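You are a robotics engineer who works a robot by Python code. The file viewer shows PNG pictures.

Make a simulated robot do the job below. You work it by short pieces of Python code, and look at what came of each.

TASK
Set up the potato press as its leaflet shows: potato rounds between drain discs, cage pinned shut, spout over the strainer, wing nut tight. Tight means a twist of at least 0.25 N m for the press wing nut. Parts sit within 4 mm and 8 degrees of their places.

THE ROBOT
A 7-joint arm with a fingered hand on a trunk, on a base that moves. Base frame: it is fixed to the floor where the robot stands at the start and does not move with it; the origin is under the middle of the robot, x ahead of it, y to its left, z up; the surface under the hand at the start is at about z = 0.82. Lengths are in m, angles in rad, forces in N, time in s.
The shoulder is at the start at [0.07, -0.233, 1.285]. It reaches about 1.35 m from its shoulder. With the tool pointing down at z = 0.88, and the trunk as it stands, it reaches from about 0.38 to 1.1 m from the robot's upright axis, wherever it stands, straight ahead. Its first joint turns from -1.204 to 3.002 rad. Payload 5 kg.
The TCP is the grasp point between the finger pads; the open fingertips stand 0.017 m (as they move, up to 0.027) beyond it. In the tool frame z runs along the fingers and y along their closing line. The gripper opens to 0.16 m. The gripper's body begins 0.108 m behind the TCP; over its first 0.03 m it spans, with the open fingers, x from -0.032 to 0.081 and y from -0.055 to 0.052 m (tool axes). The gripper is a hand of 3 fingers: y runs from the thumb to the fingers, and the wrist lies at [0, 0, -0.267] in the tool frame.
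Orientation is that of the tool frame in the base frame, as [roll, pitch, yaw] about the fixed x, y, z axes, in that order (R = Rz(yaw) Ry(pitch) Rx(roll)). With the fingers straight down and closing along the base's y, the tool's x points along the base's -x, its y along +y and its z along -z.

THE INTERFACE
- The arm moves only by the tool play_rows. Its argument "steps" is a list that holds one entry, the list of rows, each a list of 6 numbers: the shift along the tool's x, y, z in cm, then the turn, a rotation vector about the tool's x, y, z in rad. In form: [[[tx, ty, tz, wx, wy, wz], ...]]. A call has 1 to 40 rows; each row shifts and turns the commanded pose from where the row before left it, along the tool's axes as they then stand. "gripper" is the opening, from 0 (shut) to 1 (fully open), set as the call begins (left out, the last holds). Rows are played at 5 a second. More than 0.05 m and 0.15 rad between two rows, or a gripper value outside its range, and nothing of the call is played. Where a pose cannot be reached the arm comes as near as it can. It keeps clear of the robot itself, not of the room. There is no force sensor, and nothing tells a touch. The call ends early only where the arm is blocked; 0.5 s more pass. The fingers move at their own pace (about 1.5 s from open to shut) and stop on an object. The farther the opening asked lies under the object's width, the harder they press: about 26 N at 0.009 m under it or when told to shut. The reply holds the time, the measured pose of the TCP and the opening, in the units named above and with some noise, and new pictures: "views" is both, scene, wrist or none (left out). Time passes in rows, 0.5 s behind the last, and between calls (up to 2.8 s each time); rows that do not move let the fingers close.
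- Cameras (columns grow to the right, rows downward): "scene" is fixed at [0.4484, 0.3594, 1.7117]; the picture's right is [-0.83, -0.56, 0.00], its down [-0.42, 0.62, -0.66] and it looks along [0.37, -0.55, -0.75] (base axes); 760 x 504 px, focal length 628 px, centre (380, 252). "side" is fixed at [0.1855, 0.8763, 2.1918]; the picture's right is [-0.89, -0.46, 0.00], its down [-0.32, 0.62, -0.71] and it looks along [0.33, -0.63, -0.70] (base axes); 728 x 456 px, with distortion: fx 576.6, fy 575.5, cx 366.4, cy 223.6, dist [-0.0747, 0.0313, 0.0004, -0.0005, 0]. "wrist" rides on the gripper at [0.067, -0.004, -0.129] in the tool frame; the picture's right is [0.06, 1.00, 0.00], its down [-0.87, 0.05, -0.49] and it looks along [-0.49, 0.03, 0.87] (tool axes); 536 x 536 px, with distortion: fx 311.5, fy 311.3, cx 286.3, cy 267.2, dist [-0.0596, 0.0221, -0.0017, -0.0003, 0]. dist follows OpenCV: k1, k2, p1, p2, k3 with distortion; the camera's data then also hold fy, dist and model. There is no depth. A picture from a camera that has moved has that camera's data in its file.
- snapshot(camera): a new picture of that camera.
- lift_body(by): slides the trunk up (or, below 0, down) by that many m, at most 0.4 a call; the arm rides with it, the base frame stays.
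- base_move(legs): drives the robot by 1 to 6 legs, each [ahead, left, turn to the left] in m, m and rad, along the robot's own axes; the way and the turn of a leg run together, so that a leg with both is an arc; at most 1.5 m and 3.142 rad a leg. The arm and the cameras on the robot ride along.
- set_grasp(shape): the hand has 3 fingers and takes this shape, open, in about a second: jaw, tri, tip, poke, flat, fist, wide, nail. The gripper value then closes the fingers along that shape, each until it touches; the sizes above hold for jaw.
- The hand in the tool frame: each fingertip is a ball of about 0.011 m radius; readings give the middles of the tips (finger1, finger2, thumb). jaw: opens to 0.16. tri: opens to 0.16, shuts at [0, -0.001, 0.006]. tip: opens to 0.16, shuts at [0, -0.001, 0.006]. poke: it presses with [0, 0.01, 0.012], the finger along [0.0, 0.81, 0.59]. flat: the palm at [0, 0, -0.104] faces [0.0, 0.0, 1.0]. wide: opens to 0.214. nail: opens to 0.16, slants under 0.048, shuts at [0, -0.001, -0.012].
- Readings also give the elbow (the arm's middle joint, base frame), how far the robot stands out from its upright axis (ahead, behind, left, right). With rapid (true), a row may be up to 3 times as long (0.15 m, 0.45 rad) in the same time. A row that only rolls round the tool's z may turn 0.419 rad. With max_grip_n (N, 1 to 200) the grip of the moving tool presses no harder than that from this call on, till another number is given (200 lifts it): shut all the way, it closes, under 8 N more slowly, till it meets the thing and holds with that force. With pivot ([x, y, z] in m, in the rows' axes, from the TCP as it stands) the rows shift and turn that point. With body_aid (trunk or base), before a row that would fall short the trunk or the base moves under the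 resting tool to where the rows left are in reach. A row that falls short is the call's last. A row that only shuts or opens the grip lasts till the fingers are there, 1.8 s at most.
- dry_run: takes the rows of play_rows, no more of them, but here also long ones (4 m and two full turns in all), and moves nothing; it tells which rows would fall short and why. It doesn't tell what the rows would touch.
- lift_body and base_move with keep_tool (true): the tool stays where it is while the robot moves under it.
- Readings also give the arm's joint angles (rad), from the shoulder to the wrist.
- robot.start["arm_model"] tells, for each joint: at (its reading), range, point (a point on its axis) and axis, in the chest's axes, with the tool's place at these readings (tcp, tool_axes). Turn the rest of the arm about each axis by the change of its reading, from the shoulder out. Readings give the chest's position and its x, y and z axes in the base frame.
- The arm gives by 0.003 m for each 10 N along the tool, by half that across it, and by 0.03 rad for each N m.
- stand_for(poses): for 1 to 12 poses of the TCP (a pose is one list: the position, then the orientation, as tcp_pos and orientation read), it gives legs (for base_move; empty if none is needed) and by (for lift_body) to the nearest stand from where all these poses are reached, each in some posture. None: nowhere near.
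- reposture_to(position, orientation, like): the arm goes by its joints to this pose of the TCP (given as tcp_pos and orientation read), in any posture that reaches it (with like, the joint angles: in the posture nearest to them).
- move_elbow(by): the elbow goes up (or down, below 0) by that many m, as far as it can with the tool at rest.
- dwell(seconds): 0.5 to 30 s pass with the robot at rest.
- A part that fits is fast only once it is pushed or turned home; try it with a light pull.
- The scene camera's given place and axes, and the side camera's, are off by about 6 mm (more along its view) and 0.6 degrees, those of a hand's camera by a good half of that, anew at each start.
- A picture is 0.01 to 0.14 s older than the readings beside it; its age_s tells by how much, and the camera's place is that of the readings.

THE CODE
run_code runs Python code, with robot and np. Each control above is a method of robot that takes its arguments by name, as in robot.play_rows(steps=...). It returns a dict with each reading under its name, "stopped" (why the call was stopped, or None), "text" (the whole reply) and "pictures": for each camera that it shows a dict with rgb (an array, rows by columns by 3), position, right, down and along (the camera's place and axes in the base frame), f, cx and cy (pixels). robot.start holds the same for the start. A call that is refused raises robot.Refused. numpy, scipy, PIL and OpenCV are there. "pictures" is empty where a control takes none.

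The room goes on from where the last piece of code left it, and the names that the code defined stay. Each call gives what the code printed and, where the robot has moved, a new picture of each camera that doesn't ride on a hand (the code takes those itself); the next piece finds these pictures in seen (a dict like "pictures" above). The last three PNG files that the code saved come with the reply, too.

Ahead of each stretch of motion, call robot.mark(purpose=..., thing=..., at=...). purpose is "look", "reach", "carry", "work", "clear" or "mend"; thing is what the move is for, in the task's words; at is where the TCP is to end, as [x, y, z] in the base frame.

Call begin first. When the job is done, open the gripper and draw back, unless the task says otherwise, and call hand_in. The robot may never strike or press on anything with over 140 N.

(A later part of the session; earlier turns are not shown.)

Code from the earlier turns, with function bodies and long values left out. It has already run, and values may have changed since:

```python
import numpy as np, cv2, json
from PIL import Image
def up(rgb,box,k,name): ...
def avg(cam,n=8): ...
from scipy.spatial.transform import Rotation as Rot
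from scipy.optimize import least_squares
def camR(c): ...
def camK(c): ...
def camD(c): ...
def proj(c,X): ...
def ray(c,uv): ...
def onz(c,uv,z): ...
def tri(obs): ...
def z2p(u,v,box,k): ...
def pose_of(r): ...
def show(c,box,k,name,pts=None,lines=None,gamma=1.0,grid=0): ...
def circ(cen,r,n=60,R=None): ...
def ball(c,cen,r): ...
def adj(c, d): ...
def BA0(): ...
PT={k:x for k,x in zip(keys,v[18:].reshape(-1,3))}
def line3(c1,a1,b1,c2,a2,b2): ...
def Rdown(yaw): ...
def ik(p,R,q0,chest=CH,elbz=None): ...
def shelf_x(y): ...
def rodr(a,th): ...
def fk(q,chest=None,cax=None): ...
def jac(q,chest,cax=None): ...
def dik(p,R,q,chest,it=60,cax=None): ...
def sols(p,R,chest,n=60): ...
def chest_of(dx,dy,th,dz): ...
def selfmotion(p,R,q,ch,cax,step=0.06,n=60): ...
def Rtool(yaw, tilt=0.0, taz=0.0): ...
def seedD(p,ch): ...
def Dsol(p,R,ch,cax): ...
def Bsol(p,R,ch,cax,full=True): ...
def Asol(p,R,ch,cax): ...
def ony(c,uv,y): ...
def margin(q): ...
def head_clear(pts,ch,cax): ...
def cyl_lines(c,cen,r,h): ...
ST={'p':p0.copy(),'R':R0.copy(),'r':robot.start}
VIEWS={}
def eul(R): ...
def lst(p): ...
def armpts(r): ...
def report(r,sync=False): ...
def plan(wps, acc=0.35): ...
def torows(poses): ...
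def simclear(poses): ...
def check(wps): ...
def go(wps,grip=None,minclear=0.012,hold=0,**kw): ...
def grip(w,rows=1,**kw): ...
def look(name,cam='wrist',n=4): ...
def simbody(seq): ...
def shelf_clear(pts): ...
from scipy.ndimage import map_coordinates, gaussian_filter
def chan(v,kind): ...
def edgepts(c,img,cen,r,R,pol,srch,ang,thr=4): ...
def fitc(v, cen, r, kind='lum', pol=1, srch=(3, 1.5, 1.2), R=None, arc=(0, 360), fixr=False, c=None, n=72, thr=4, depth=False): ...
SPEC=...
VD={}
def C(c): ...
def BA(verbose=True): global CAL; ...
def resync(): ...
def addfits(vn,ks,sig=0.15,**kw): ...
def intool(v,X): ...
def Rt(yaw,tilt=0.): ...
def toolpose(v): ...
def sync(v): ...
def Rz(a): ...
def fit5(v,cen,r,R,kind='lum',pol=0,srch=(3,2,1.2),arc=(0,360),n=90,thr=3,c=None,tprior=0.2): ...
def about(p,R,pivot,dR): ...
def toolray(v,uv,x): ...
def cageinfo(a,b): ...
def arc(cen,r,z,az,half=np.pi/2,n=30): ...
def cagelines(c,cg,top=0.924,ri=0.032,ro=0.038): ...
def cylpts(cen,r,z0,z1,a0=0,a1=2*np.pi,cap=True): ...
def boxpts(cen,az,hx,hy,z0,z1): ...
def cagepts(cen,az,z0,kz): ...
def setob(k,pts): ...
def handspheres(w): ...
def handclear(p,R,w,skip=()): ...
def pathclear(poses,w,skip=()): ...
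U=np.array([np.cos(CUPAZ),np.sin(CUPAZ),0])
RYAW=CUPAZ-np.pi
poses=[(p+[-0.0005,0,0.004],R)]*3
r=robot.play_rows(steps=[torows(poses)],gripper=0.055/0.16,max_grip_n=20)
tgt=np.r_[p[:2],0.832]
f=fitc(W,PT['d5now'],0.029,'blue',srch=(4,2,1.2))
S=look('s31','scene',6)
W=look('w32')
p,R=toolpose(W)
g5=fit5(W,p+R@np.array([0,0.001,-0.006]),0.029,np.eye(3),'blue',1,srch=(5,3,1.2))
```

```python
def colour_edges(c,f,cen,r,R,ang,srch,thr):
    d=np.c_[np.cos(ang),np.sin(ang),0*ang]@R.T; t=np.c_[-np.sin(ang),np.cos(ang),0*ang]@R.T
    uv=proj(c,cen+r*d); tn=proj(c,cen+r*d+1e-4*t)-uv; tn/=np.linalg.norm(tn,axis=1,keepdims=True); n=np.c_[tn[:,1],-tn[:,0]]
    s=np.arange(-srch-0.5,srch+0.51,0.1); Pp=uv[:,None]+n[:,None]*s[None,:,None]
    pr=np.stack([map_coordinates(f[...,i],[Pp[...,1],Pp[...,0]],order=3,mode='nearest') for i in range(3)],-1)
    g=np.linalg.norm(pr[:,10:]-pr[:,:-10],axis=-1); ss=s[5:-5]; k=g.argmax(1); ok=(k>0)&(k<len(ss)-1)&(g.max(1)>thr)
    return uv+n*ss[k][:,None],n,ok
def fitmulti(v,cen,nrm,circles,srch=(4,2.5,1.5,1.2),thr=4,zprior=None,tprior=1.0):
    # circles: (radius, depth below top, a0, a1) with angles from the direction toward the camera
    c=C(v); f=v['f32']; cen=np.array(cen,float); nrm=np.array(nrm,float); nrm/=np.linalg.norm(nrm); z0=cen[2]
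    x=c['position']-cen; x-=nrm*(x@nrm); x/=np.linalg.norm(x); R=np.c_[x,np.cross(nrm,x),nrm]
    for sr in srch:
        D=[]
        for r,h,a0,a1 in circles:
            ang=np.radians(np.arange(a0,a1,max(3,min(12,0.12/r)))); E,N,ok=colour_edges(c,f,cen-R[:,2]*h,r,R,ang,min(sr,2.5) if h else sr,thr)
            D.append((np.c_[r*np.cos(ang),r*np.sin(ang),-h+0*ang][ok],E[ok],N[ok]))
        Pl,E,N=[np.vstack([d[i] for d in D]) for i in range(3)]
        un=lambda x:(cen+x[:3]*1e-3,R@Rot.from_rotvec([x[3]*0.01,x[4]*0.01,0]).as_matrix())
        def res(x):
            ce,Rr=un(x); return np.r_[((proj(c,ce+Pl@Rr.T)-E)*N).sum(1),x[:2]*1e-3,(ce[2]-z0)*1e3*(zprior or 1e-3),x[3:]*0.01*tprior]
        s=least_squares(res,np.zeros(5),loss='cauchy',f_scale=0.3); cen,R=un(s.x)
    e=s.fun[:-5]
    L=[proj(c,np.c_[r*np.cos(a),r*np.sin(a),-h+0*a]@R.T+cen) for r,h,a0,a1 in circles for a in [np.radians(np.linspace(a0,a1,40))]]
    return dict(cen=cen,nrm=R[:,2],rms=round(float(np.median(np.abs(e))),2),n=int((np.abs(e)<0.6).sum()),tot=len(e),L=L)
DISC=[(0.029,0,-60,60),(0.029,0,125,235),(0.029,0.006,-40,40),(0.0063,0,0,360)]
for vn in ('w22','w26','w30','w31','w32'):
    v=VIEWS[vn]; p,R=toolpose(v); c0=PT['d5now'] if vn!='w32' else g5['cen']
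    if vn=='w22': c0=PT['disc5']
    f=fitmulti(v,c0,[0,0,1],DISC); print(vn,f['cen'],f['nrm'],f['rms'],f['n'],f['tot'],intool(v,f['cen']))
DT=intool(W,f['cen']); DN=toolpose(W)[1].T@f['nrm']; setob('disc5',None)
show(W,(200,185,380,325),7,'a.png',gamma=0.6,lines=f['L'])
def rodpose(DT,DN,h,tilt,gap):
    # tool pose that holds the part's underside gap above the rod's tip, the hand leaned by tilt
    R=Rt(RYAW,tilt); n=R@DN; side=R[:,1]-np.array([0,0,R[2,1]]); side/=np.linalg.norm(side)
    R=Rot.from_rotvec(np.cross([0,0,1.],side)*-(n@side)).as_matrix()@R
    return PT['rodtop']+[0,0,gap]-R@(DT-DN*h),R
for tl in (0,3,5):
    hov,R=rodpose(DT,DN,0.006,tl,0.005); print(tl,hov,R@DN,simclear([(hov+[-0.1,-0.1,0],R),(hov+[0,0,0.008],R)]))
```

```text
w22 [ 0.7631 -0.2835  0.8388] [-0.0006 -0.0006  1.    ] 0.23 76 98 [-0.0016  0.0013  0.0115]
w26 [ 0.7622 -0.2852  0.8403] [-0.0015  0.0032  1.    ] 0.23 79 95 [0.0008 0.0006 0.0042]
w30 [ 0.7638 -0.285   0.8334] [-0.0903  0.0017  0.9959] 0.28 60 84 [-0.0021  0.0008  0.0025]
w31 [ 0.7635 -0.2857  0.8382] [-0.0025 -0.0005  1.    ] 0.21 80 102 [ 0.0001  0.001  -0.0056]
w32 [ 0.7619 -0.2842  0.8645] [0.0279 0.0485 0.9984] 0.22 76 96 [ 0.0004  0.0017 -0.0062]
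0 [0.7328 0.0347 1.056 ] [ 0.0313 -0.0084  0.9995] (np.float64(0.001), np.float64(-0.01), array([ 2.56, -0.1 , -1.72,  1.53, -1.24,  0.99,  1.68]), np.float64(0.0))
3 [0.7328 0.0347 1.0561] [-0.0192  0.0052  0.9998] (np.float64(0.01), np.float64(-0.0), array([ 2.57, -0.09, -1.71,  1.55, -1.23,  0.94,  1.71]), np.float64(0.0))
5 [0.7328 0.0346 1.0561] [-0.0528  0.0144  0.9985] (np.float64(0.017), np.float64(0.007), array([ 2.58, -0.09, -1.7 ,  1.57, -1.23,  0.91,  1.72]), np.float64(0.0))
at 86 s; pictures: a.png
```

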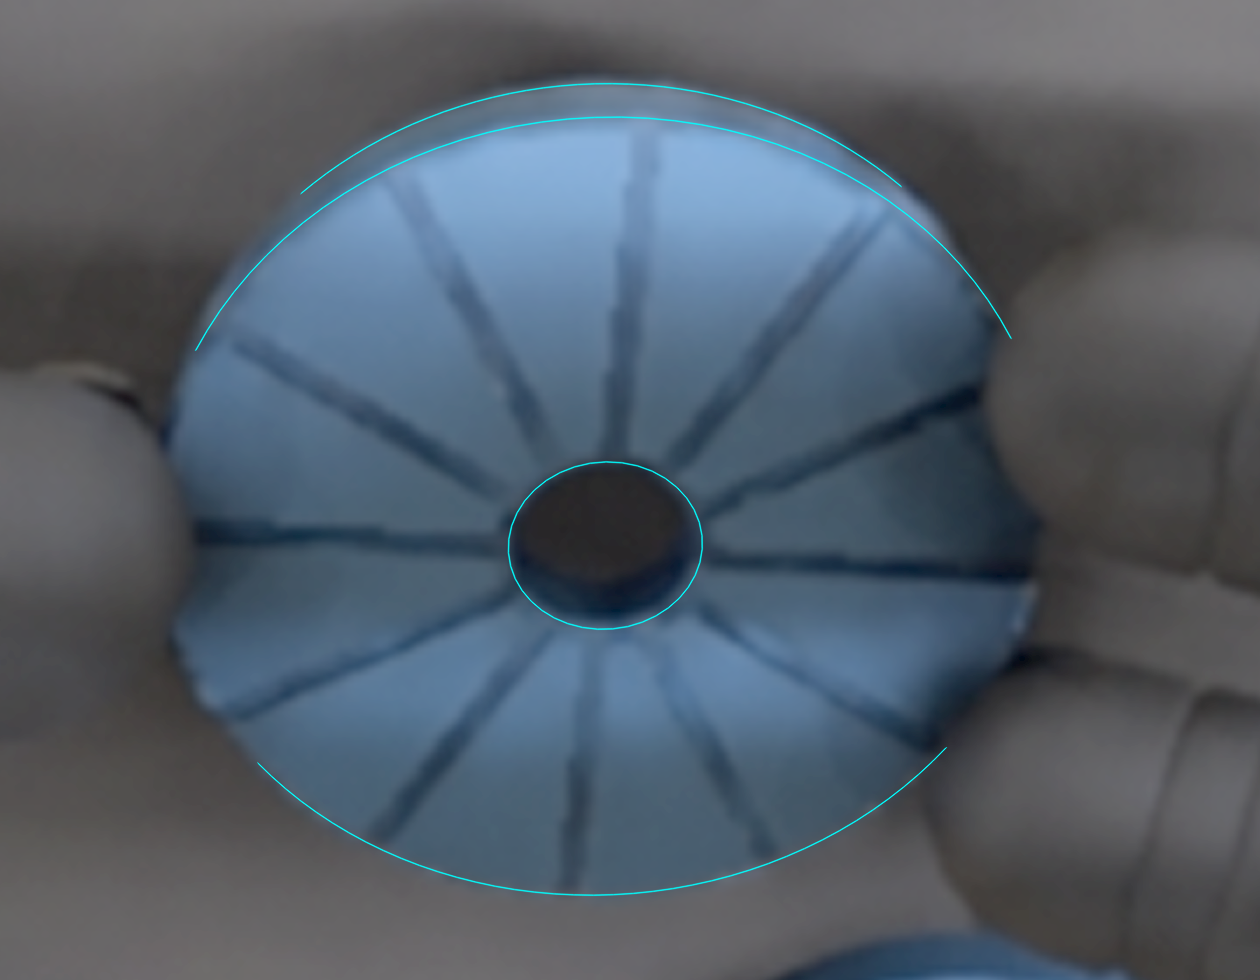

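```python
def carry_to_rod(name,DT,DN,h,tilt,lift=0.0,pre=(),gap=0.005,v=0.04):
    hov,R=rodpose(DT,DN,h,tilt,gap); p=ST['p'].copy()
    wps=list(pre)
    if lift: wps.append((p+[0,0,lift],ST['R'],0.012,0.02))
    wps+=[(hov+[-0.055,-0.09,0.004],R,v,0.05),(hov+[0,0,0.005],R,0.022,0.004),(hov,R,0.004)]
    poses=plan(wps); print('hand',pathclear(poses[:-6],0.05,('rod',)))
    robot.mark(purpose='carry',thing=name,at=lst(hov)); go(wps,hold=1)
def resect(vn):
    # pin this view to the strainer, pedestal and tray (fixed things)
    v=VIEWS[vn]; VD.pop(id(v),None); f=fitc(v,PT['strset'],0.0270,'red',srch=(4,2,1.2)); print('strainer off',((f['cen']-PT['strset'])*1000).round(1),f['n'])
    return f
def rodlook(vn,DT,DN,circles,h):
    W=look(vn); p,R=toolpose(W); c=C(W); print('tool',p,((p-ST['p'])*1000).round(1))
    f=fitmulti(W,p+R@DT,R@DN,circles,zprior=0.7,tprior=20); hb=f['cen']-f['nrm']*h
    print('part',f['cen'],f['nrm'],f['rms'],f['n'],f['tot'],'in tool',intool(W,f['cen']),'was',DT,'\nunderside - rod tip mm',((hb-PT['rodtop'])*1000).round(1))
    resect(vn); u,v=proj(c,f['cen'])[0].round().astype(int)
    a=show(W,(u-25,v-30,u+25,v+20),14,None,gamma=0.7,grid=10)
    b=show(W,(u-25,v-30,u+25,v+20),14,None,gamma=0.7,lines=[proj(c,circ(PT['rodtop'],0.004)),proj(c,circ(PT['rodtop']-[0,0,0.001],0.005))]+f['L'][-1:])
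    Image.fromarray(np.hstack([a,b])).save('a.png'); show(W,(170,0,410,350),3,'b.png',gamma=0.7,lines=f['L'])
    return W,f,hb
sync(W)
carry_to_rod('drain disc',DT,DN,0.006,8,lift=0.03)
W,f,hb=rodlook('w33',DT,DN,DISC,0.006)
```

```text
hand (0.0251, 'potC', 0)
18 rows; clear (np.float64(0.03), np.float64(0.021), array([ 2.57, -0.08, -1.68,  1.61, -1.24,  0.84,  1.76]), np.float64(0.0))
t 89.8 tcp [0.7321 0.0359 1.0552] err mm [-0.7  1.3 -0.9] rot [ 1. -1.  2.] w 0.0493 stop None
   q [2.567, -0.08, -1.674, 1.618, -1.237, 0.831, 1.759] elb [0.4439, -0.3506, 1.4099] chest z 0.9456 shelf 0.033 tips [[0.0152, 0.0338, -0.0111], [-0.0148, 0.0334, -0.0115], [0.0002, -0.0359, -0.0125]]
tool [0.7336 0.0354 1.055 ] [ 0.8  0.7 -1.2]
part [0.7333 0.0369 1.0603] [-0.116   0.0412  0.9924] 0.25 67 87 in tool [-0.      0.0016 -0.0053] was [ 0.0004  0.0017 -0.0062] 
underside - rod tip mm [1.4 0.4 3.1]
strainer off [1.7 0.3 0. ] 52
at 90 s; pictures: scene, side, a.png, b.png
```

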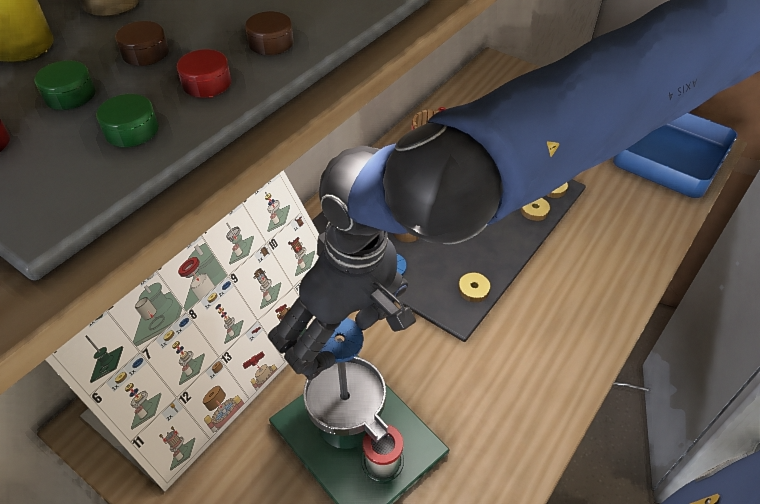

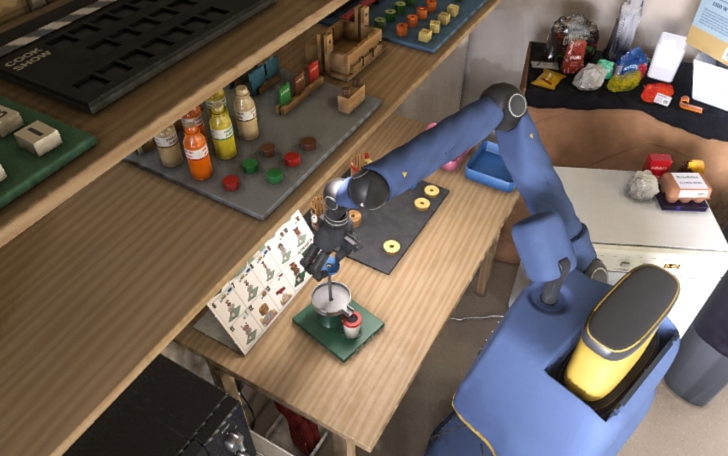

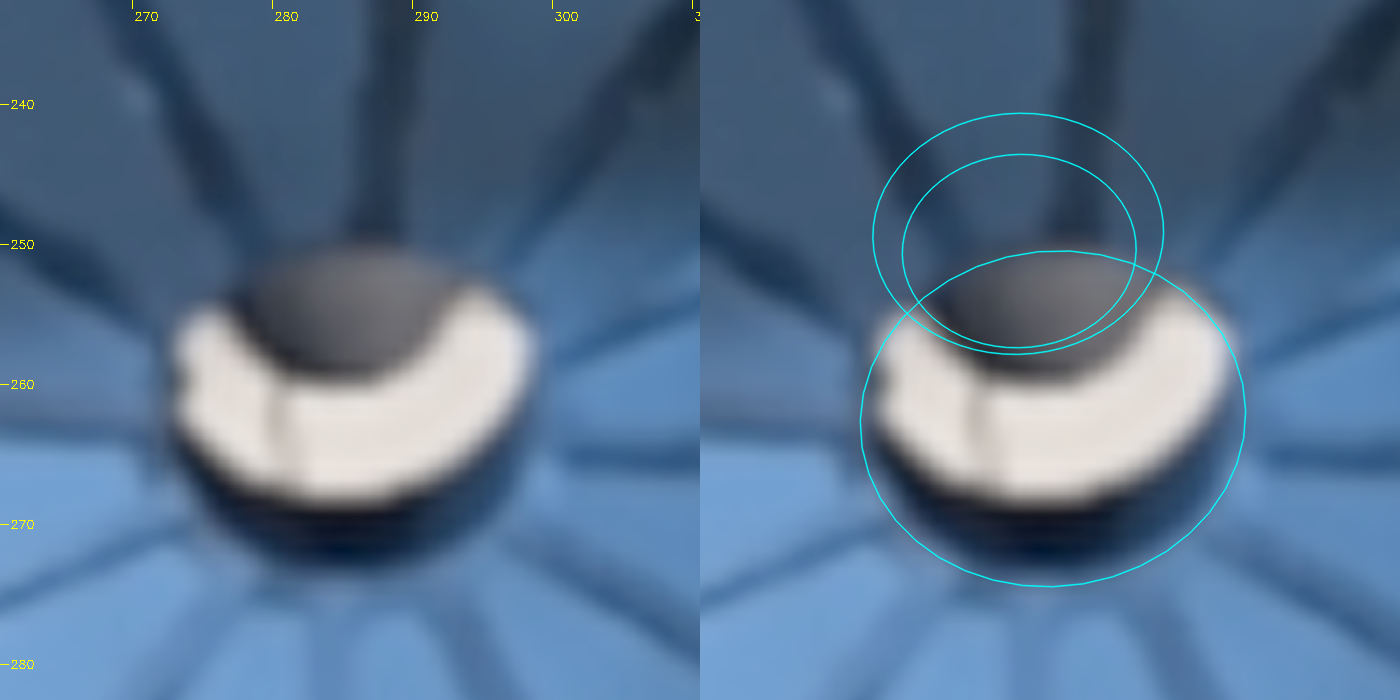

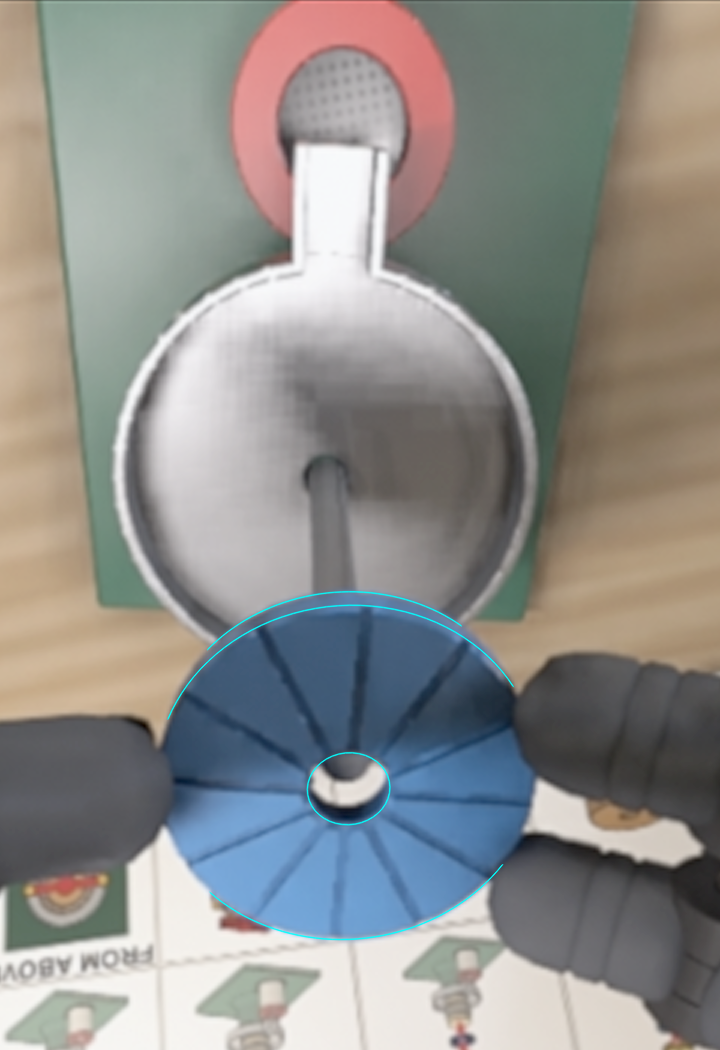

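```python
def rodtip(W,arc=(-50,50)):
    # the tip's far edge as seen through the hole
    c=C(W); x=PT['rodtop']-c['position']; az=np.degrees(np.arctan2(x[1],x[0]))
    f=fitc(W,PT['rodtop']-[0,0,0.001],0.005,'r',pol=-1,srch=(4,2.5,1.5,1.2),arc=(az+arc[0],az+arc[1]),fixr=True,n=72,thr=10)
    if f is None: print('tip not seen'); return None
    print('tip off mm',((f['cen']+[0,0,0.001]-PT['rodtop'])*1000).round(1),f['n'],round(f['rms'],2)); return f['cen']+[0,0,0.001]
tip=rodtip(W); d=tip-hb; print(d*1000)
p=ST['p'].copy(); R=ST['R'].copy()
robot.mark(purpose='carry',thing='drain disc',at=lst(p+d+[0,0,-0.007]))
go([(p+[d[0],d[1],d[2]*0.3],R,0.002,0.0003),(p+d+[0,0,-0.007],R,0.003)],hold=1)
DT=intool(W,f['cen']); DN=toolpose(W)[1].T@f['nrm']
W,f,hb=rodlook('w34',DT,DN,DISC,0.006)
```

```text
tip off mm [1.5 0.4 0. ] 16 0.22
[ 0.1102 -0.0152 -3.0955]
4 rows; clear (np.float64(0.032), np.float64(0.023), array([ 2.55, -0.08, -1.67,  1.63, -1.23,  0.81,  1.77]), np.float64(0.0))
t 91.0 tcp [0.7323 0.0355 1.0464] err mm [-0.6  0.9  0.4] rot [ 0. -3.  2.] w 0.0493 stop None
   q [2.555, -0.08, -1.67, 1.628, -1.232, 0.813, 1.772] elb [0.4507, -0.3496, 1.4086] chest z 0.9456 shelf 0.038 tips [[0.0152, 0.0338, -0.0111], [-0.0148, 0.0334, -0.0115], [0.0002, -0.0359, -0.0125]]
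tool [0.7331 0.0358 1.046 ] [ 0.2  1.1 -0. ]
part [0.7327 0.0373 1.0514] [-0.113   0.0399  0.9928] 0.19 69 88 in tool [-0.      0.0017 -0.0054] was [-0.      0.0016 -0.0053] 
underside - rod tip mm [ 0.8  0.9 -5.8]
strainer off [0.3 0.4 0. ] 48
at 91 s; pictures: scene, side, a.png, b.png
```

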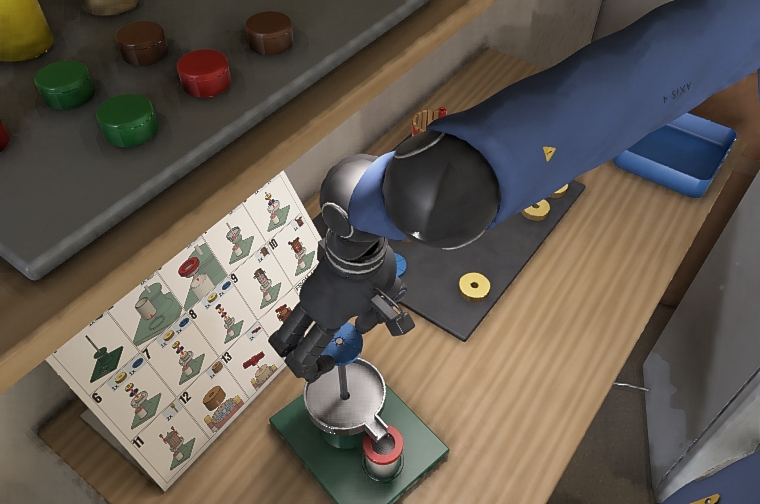

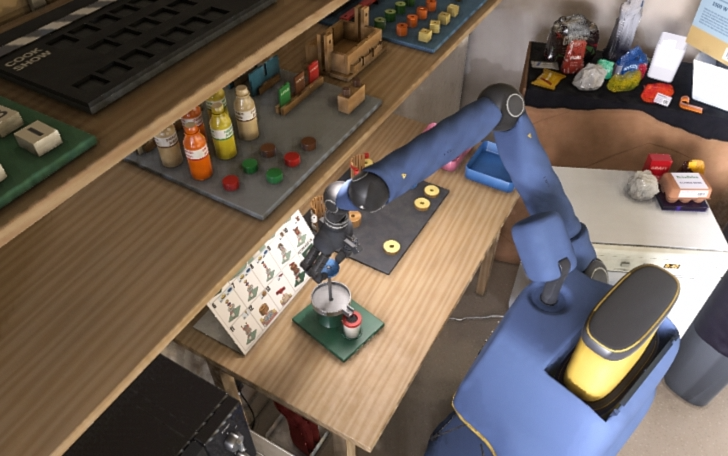

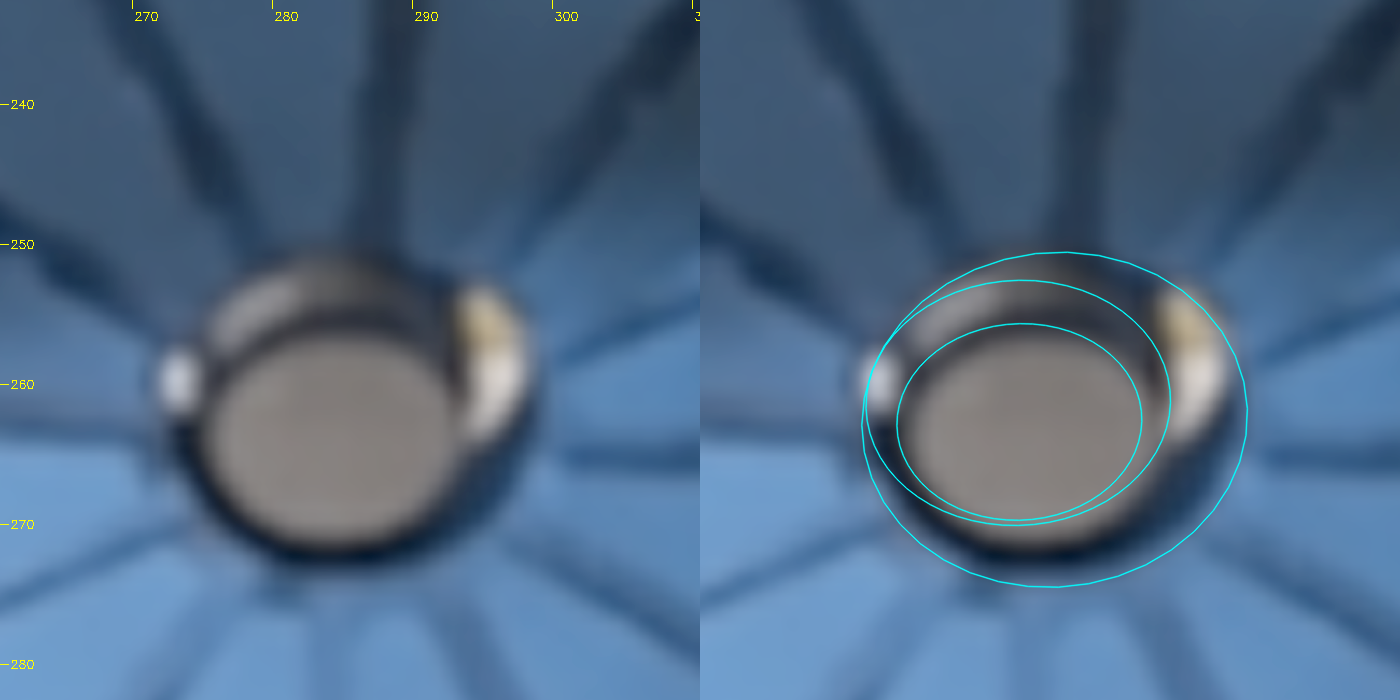

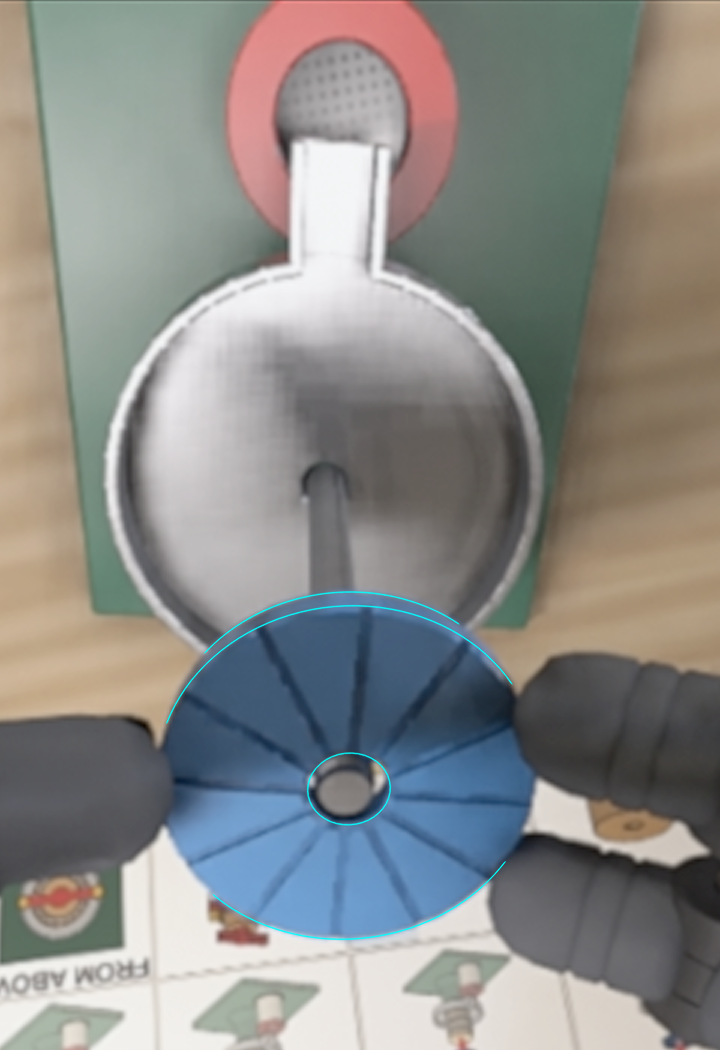

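```python
def level(n):
    a=np.cross(n,[0,0,1.]); return Rot.from_rotvec(a/np.linalg.norm(a)*np.arccos(n[2])).as_matrix()
def slide(name,DT,DN,h,zend,dxy=(0,0),first=None):
    p=ST['p'].copy(); R=ST['R'].copy(); wps=[]
    if first is not None:
        d=np.array(first); wps=[(p+[d[0],d[1],d[2]*0.3],R,0.002,0.0003),(p+d+[0,0,-0.004],R,0.003)]; p=p+d+[0,0,-0.004]
    mid=p+R@(DT-DN*h/2); p2,R2=about(p,R,mid,level(R@DN)); p2=p2+[dxy[0],dxy[1],0]
    z1=max(p[2]-0.05,zend+0.005)
    wps+=[(np.r_[p2[:2],z1],R2,0.010),(np.r_[p2[:2],zend],R2,0.015)]
    robot.mark(purpose='carry',thing=name,at=lst(wps[-1][0])); go(wps)
slide('drain disc',DT,DN,0.006,0.957,dxy=(0.0002,-0.0004))
W=look('w35'); p,R=toolpose(W); f=fitmulti(W,p+R@DT,R@DN,DISC[:3],zprior=0.7,tprior=20); print(p,f['cen'],f['nrm'],intool(W,f['cen'])); show(W,(130,60,450,500),2,'a.png',gamma=0.7,lines=f['L'])
robot.mark(purpose='clear',thing='drain disc',at=lst(ST['p']))
grip(0.072,max_grip_n=20)
W=look('w36'); f=fitmulti(W,PT['rodbot']+[0,0,0.0095],[0,0,1],DISC[:3],zprior=0.3,tprior=20); print(f['cen'],f['nrm'],f['n'],f['tot']); show(W,(130,60,450,500),2,'b.png',gamma=0.7,lines=f['L'])
```

```text
9 rows; clear (np.float64(0.037), np.float64(0.027), array([ 2.41, -0.08, -1.68,  1.69, -1.17,  0.77,  1.84]), np.float64(0.0))
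t 93.2 tcp [0.7308 0.0345 0.9562] err mm [-2.1  0.2 -0.8] rot [-1. -2. -1.] w 0.0493 stop None
   q [2.407, -0.075, -1.676, 1.696, -1.182, 0.766, 1.845] elb [0.5133, -0.3741, 1.3565] chest z 0.9456 shelf 0.082 tips [[0.0156, 0.0356, -0.0102], [-0.0146, 0.0352, -0.0112], [-0.0004, -0.0347, -0.0121]]
[0.731  0.034  0.9563] [0.7312 0.036  0.9624] [0.0202 0.0068 0.9998] [ 0.0003  0.0024 -0.0061]
t 94.7 tcp [0.7308 0.0345 0.9566] err mm [-2.1  0.2 -0.4] rot [-1. -4. -2.] w 0.072 stop None
   q [2.407, -0.075, -1.676, 1.696, -1.182, 0.766, 1.845] elb [0.5093, -0.3742, 1.3556] chest z 0.9456 shelf 0.082 tips [[0.0147, 0.0464, 0.0058], [-0.0146, 0.0476, 0.0066], [-0.0006, -0.0482, 0.0049]]
[0.7327 0.0366 0.9167] [-0.2107  0.0283  0.9771] 60 67
at 95 s; pictures: scene, side, a.png, b.png
```

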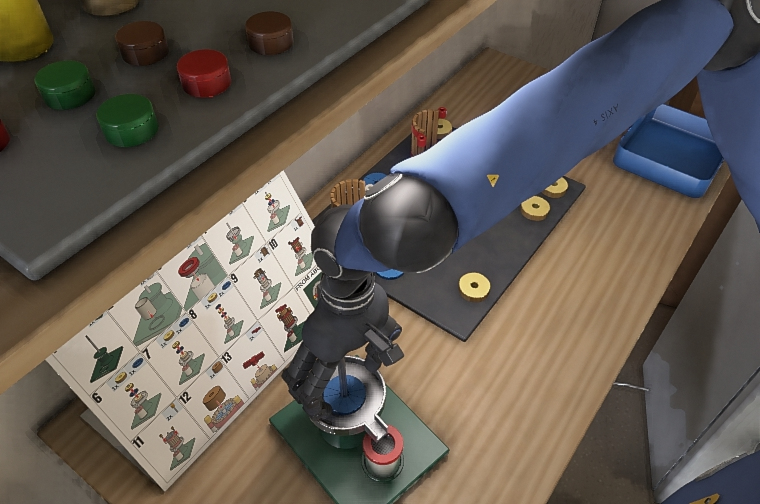

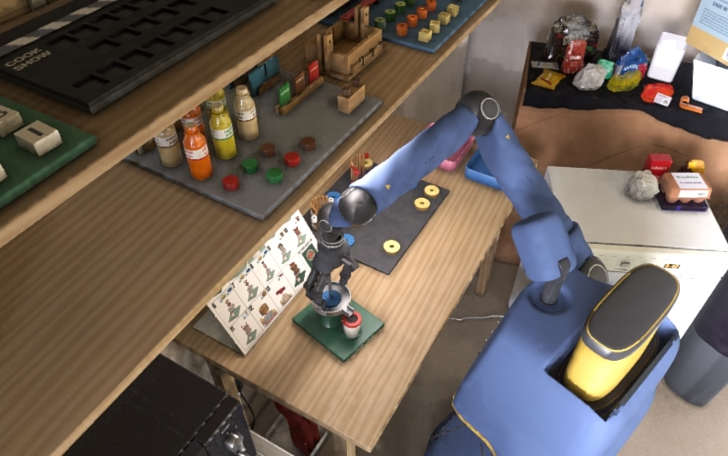

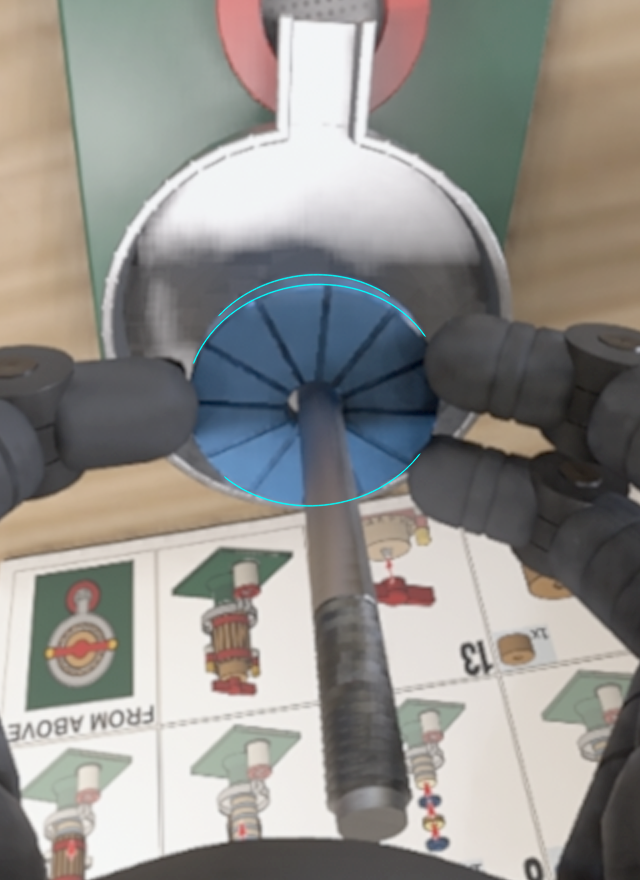

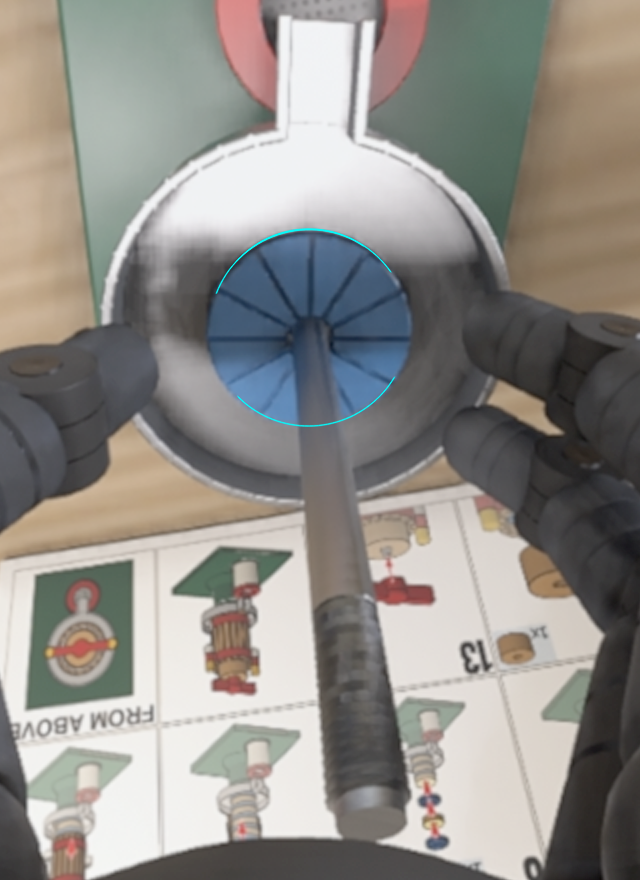

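```python
def stackpts(top): return cylpts(PT['rodbot'],0.029,0.914,top)
setob('stack',stackpts(0.92))
def leave_and_reach(name,k,yaw,tilt=0,w=0.057,zh=0.872,via=None,skip=()):
    p=ST['p'].copy(); R=ST['R'].copy(); Rg=Rt(yaw,tilt); hov=np.r_[PT[k][:2],zh]-Rg[:,1]*0.001
    zr=max(p[2]+0.012,0.97)
    wps=[(np.r_[(p+U*0.07)[:2],zr],R,0.025,0.035)]
    wps+=via if via is not None else [([0.665,-0.10,0.965],Rt((RYAW+yaw)/2 if abs(yaw)<0.5 else RYAW*0.7+yaw*0.3),0.045,0.06)]
    wps+=[(hov+[0,0,0.045],Rg,0.045,0.03),(hov,Rg,0.018)]
    poses=plan(wps); pc=pathclear(poses,w,skip); print('hand',pc)
    if pc[0]<0.002: print([handclear(a,b,w,skip) for a,b in poses]); raise RuntimeError('hand too near')
    robot.mark(purpose='reach',thing=name,at=lst(hov)); go(wps,grip=w,hold=1)
sync(VIEWS['w36'])
leave_and_reach('potato round','potC',0.0,3)
W=look('w37'); print(toolpose(W)[0]-ST['p']); L=addfits('w37',['potC','disc4','block'],0.25); show(W,(100,100,460,460),3,'a.png',lines=L)
def stackview(vn,name='b.png',top=None):
    S=look(vn,'scene',6); c=C(S); L=[proj(c,circ(np.r_[PT['rodbot'][:2],top],0.029))] if top else None
    show(S,(295,325,415,485),6,name,gamma=0.7,lines=L,pts=proj(c,PT['rodtop'])); return S
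S=stackview('s37',top=0.920); f=fitc(S,PT['rodbot']+[0,0,0.0095],0.029,'r',pol=-1); print(f['cen'],f['r'],f['n'])
```

```text
hand (0.0105, 'tray', 0)
16 rows; clear (np.float64(0.083), np.float64(0.083), array([ 2.37,  0.41, -1.9 ,  2.1 , -1.19,  0.58,  1.35]), np.float64(0.0))
t 98.5 tcp [ 0.6977 -0.2888  0.8729] err mm [ 0.3 -1.7  0.9] rot [-2. -3. -4.] w 0.0564 stop None
   q [2.384, 0.407, -1.904, 2.098, -1.183, 0.585, 1.36] elb [0.4165, -0.6288, 1.3209] chest z 0.9431 shelf 0.154 tips [[0.0152, 0.0394, -0.0053], [-0.0144, 0.0394, -0.0056], [-0.0002, -0.0398, -0.0059]]
[ 0.001  -0.0005  0.0008]
w37 potC [0.5 0.1 0. ] 26.59 0.28 43
w37 disc4 [-0.1 -0.6  0. ] 28.9 0.1 71
w37 block [-1.  0.  0.] 27.94 0.19 71
[0.7315 0.0364 0.92  ] 0.029874230097093425 64
at 99 s; pictures: scene, side, a.png, b.png
```

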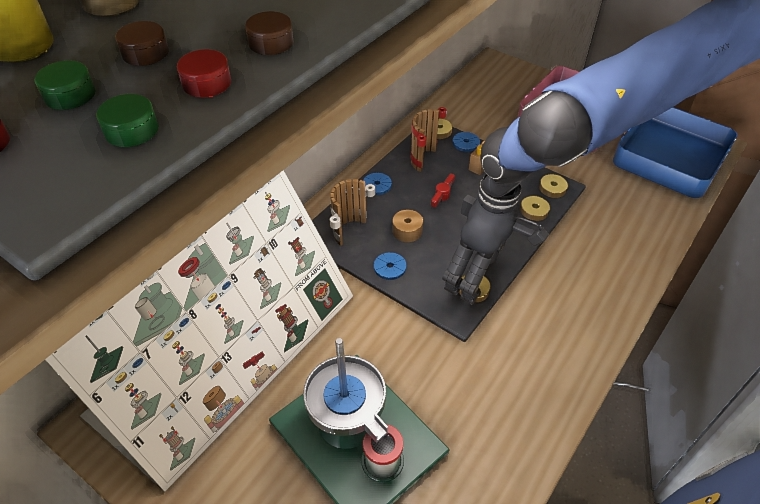

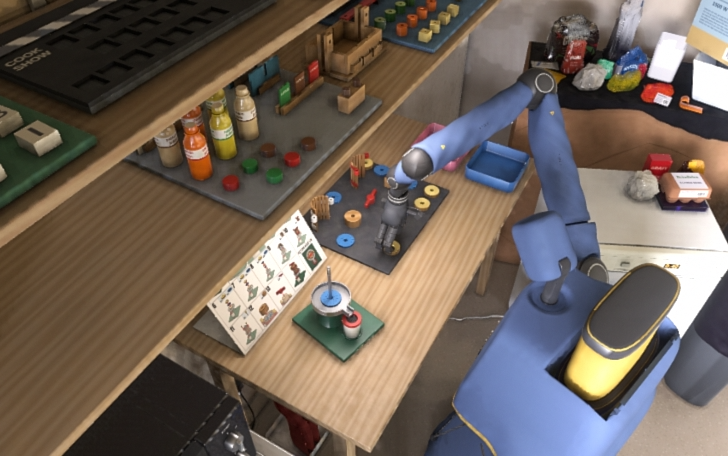

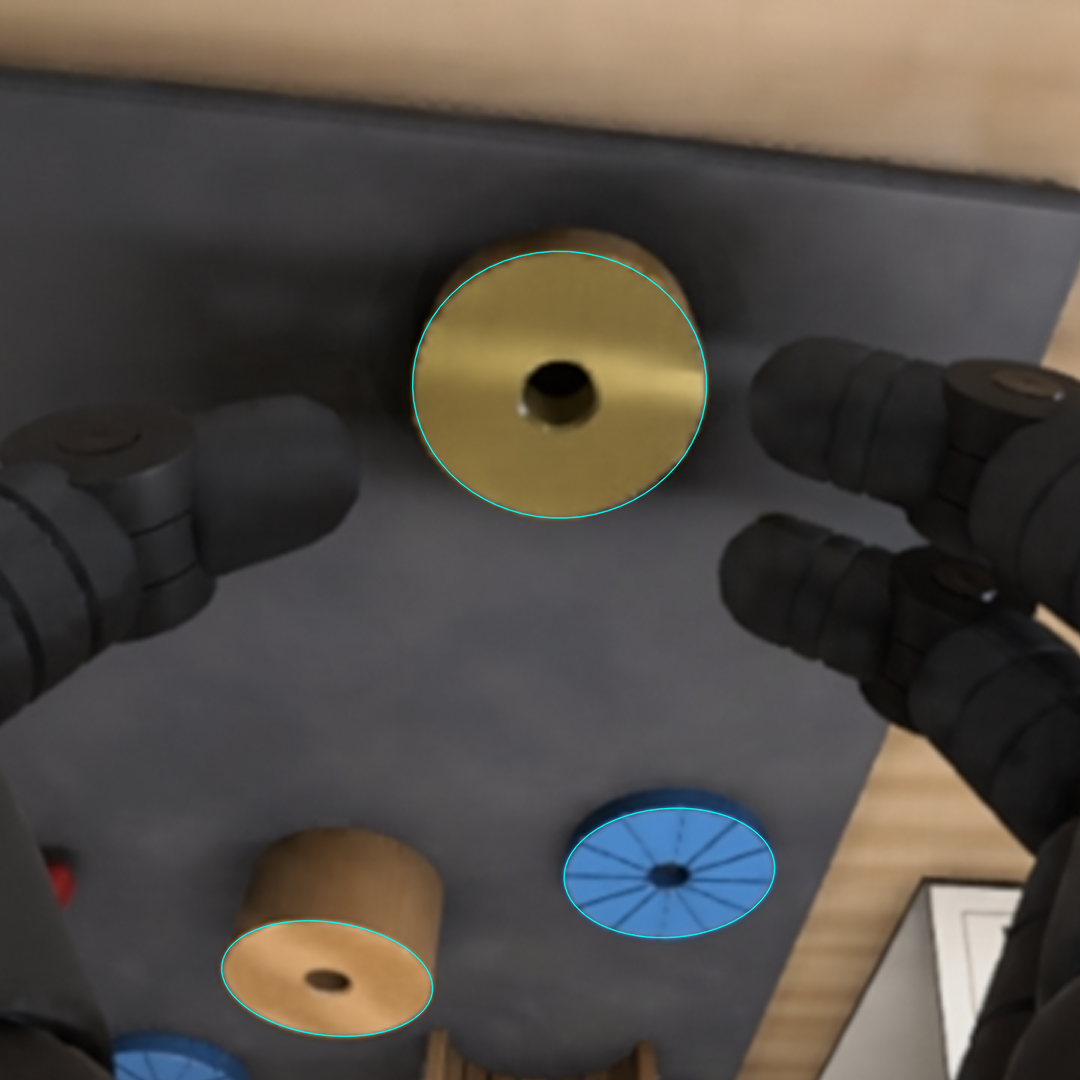

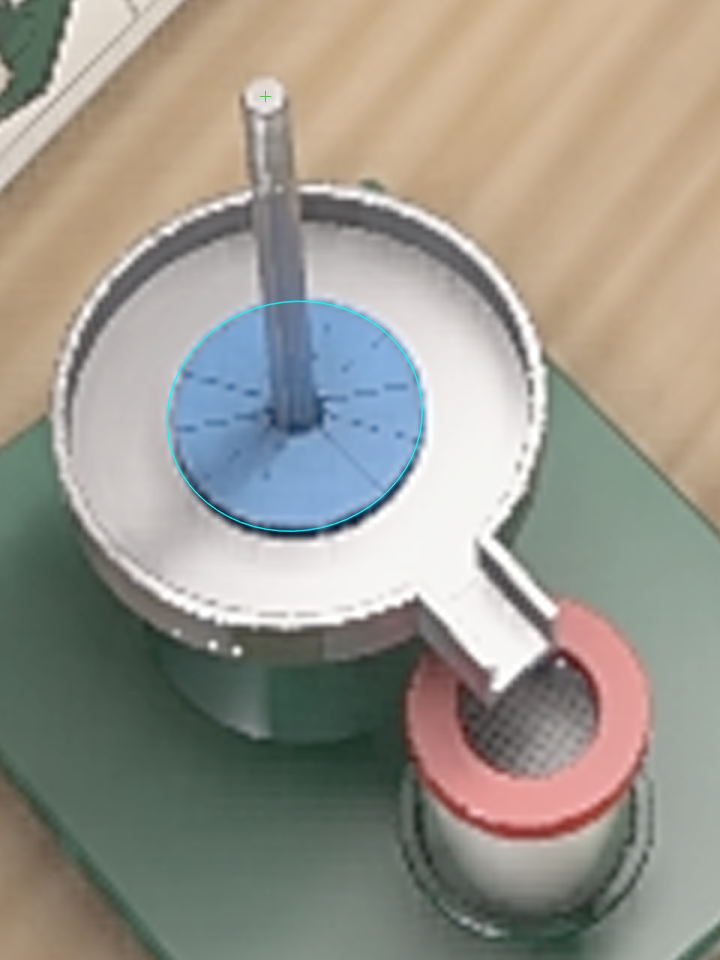

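```python
print(DISC)
print(ST['p'],eul(ST['R']))
```

```text
[(0.029, 0, -60, 60), (0.029, 0, 125, 235), (0.029, 0.006, -40, 40), (0.0063, 0, 0, 360)]
[ 0.6974 -0.2871  0.872 ] [3.141592653589793, 0.05235987755982996, 3.141592653589793]
at 99 s; pictures: none, as the robot has not moved
```

```python
c=C(W); p,R=toolpose(W)
print(p,eul(R),ST['r']['fingertips'],PT['potC'])
show(W,(0,0,536,536),1.8,'a.png',lines=[proj(c,circ(PT['potC'],0.027)),proj(c,circ(PT['potC']-[0,0,0.012],0.027))])
S=look('s37','scene',3); show(S,(0,0,760,504),1.6,'b.png')
print(SPEC)
```

```text
[ 0.6983 -0.2875  0.8728] [-3.141509591846078, 0.05524272279669917, 3.137074885565478] [[0.0152, 0.0394, -0.0053], [-0.0144, 0.0394, -0.0056], [-0.0002, -0.0398, -0.0059]] [ 0.6974 -0.2861  0.8461]
{'potA': (0.0272, 'yel'), 'potB': (0.0272, 'yel'), 'potC': (0.0272, 'yel'), 'potD': (0.0272, 'yel'), 'disc1': (0.029, 'blue'), 'disc2': (0.029, 'blue'), 'disc3': (0.029, 'blue'), 'disc4': (0.029, 'blue'), 'disc5': (0.029, 'blue'), 'block': (0.0285, 'r'), 'cup': (0.0243, 'lum'), 'strainer': (0.027, 'red')}
at 99 s; pictures: a.png, b.png
```

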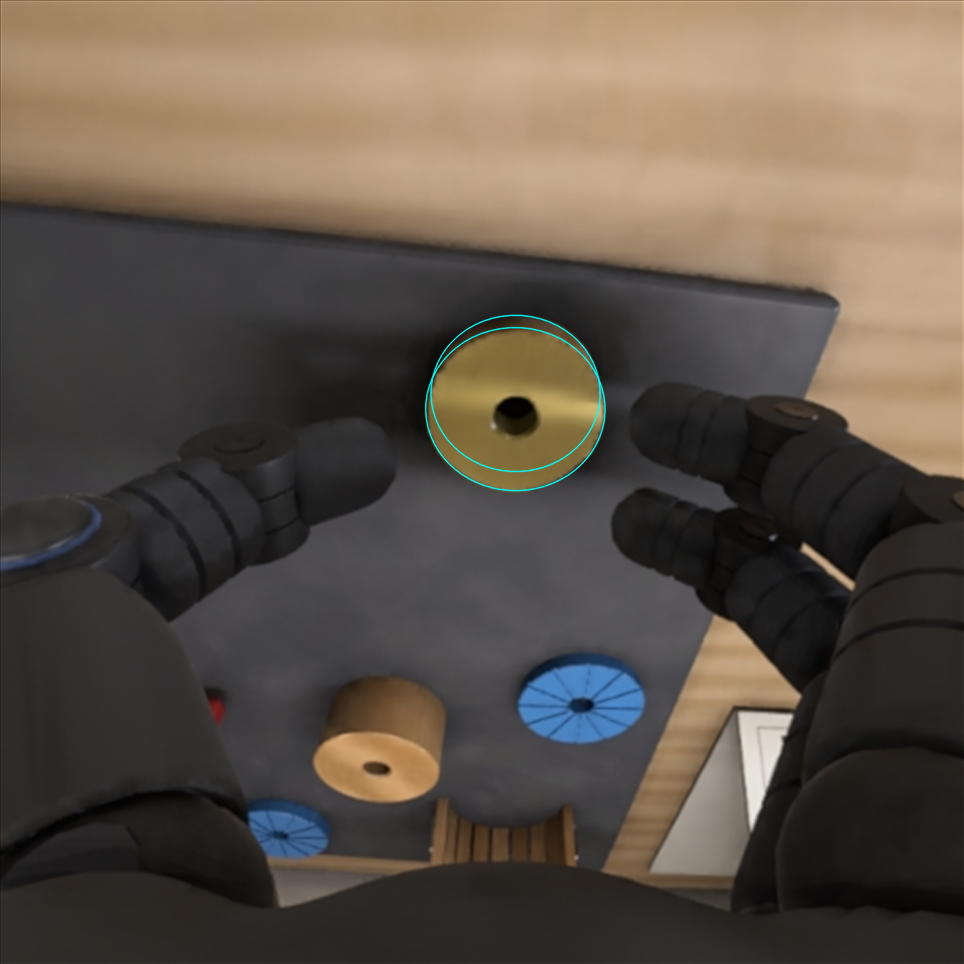

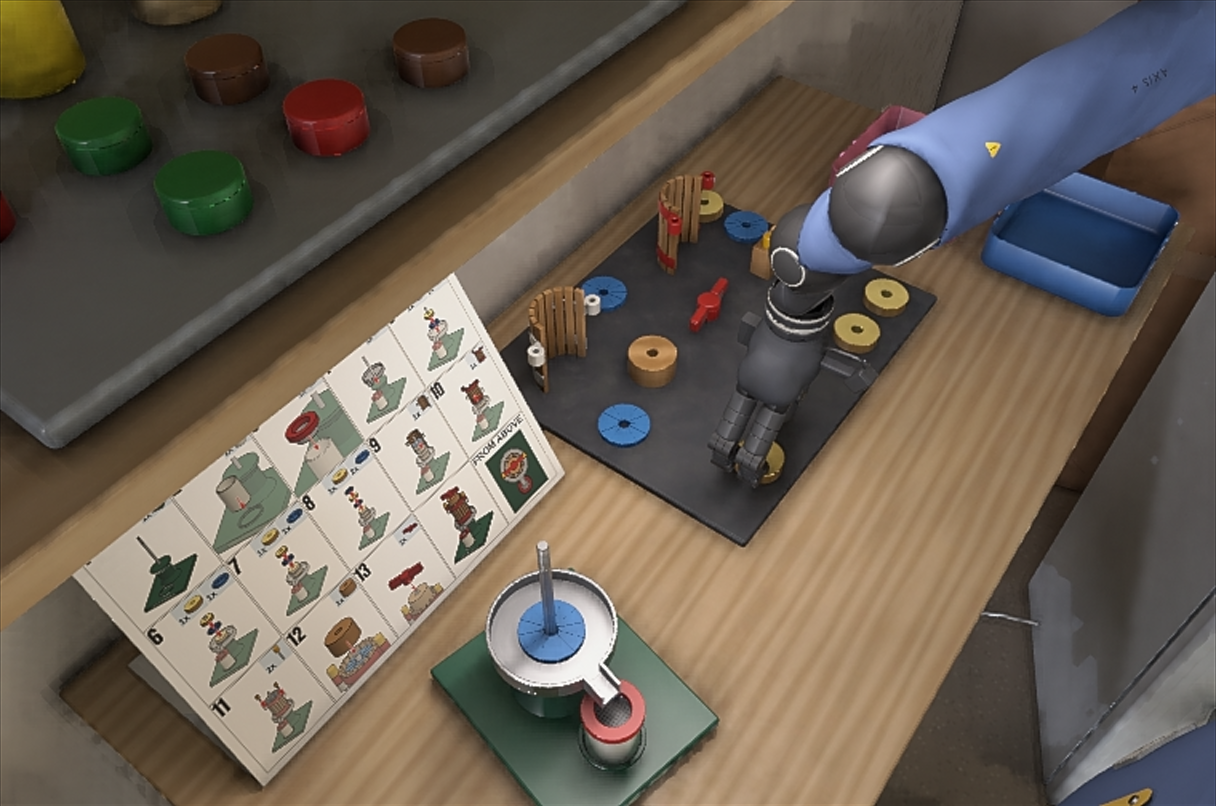

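```python
sync(W); Rg=ST['R'].copy()
tgt=np.r_[PT['potC'][:2],0.833]-Rg[:,1]*0.001
robot.mark(purpose='reach',thing='potato round',at=lst(tgt))
go([(tgt+[0,0,0.012],Rg,0.015),(tgt,Rg,0.006)])
grip(0.036,rows=3,max_grip_n=5)
W=look('w38'); c=C(W); p,R=toolpose(W); print(p,eul(R))
POT=[(0.0270,0,-60,60),(0.0270,0,125,235),(0.0067,0,0,360)]
show(W,(170,100,410,350),4,'a.png',gamma=0.7,lines=[proj(c,circ(PT['potC'],0.027)),proj(c,circ(PT['potC']-[0,0,0.012],0.027))])
```

```text
5 rows; clear (np.float64(0.159), np.float64(0.159), array([ 2.33,  0.4 , -1.92,  2.13, -1.15,  0.52,  1.39]), np.float64(0.0))
t 99.8 tcp [ 0.697  -0.2866  0.8385] err mm [-0.4  0.5  5.5] rot [-5. -2. -3.] w 0.0558 stop None
   q [2.339, 0.396, -1.92, 2.122, -1.161, 0.525, 1.388] elb [0.4366, -0.6291, 1.308] chest z 0.9443 shelf 0.171 tips [[0.0147, 0.038, -0.0066], [-0.0144, 0.0394, -0.0056], [0.0003, -0.0409, -0.0076]]
t 100.9 tcp [ 0.6982 -0.2868  0.834 ] err mm [0.8 0.3 1. ] rot [-8. -2. -1.] w 0.0457 stop None
   q [2.335, 0.393, -1.922, 2.126, -1.161, 0.517, 1.389] elb [0.4391, -0.6306, 1.3035] chest z 0.9443 shelf 0.171 tips [[0.0148, 0.0309, -0.0127], [-0.0151, 0.0322, -0.0105], [-0.0002, -0.0377, -0.01]]
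[ 0.6982 -0.2859  0.8345] [-3.133373579402667, 0.05380212699962317, 3.1400255232497]
at 101 s; pictures: scene, side, a.png
```

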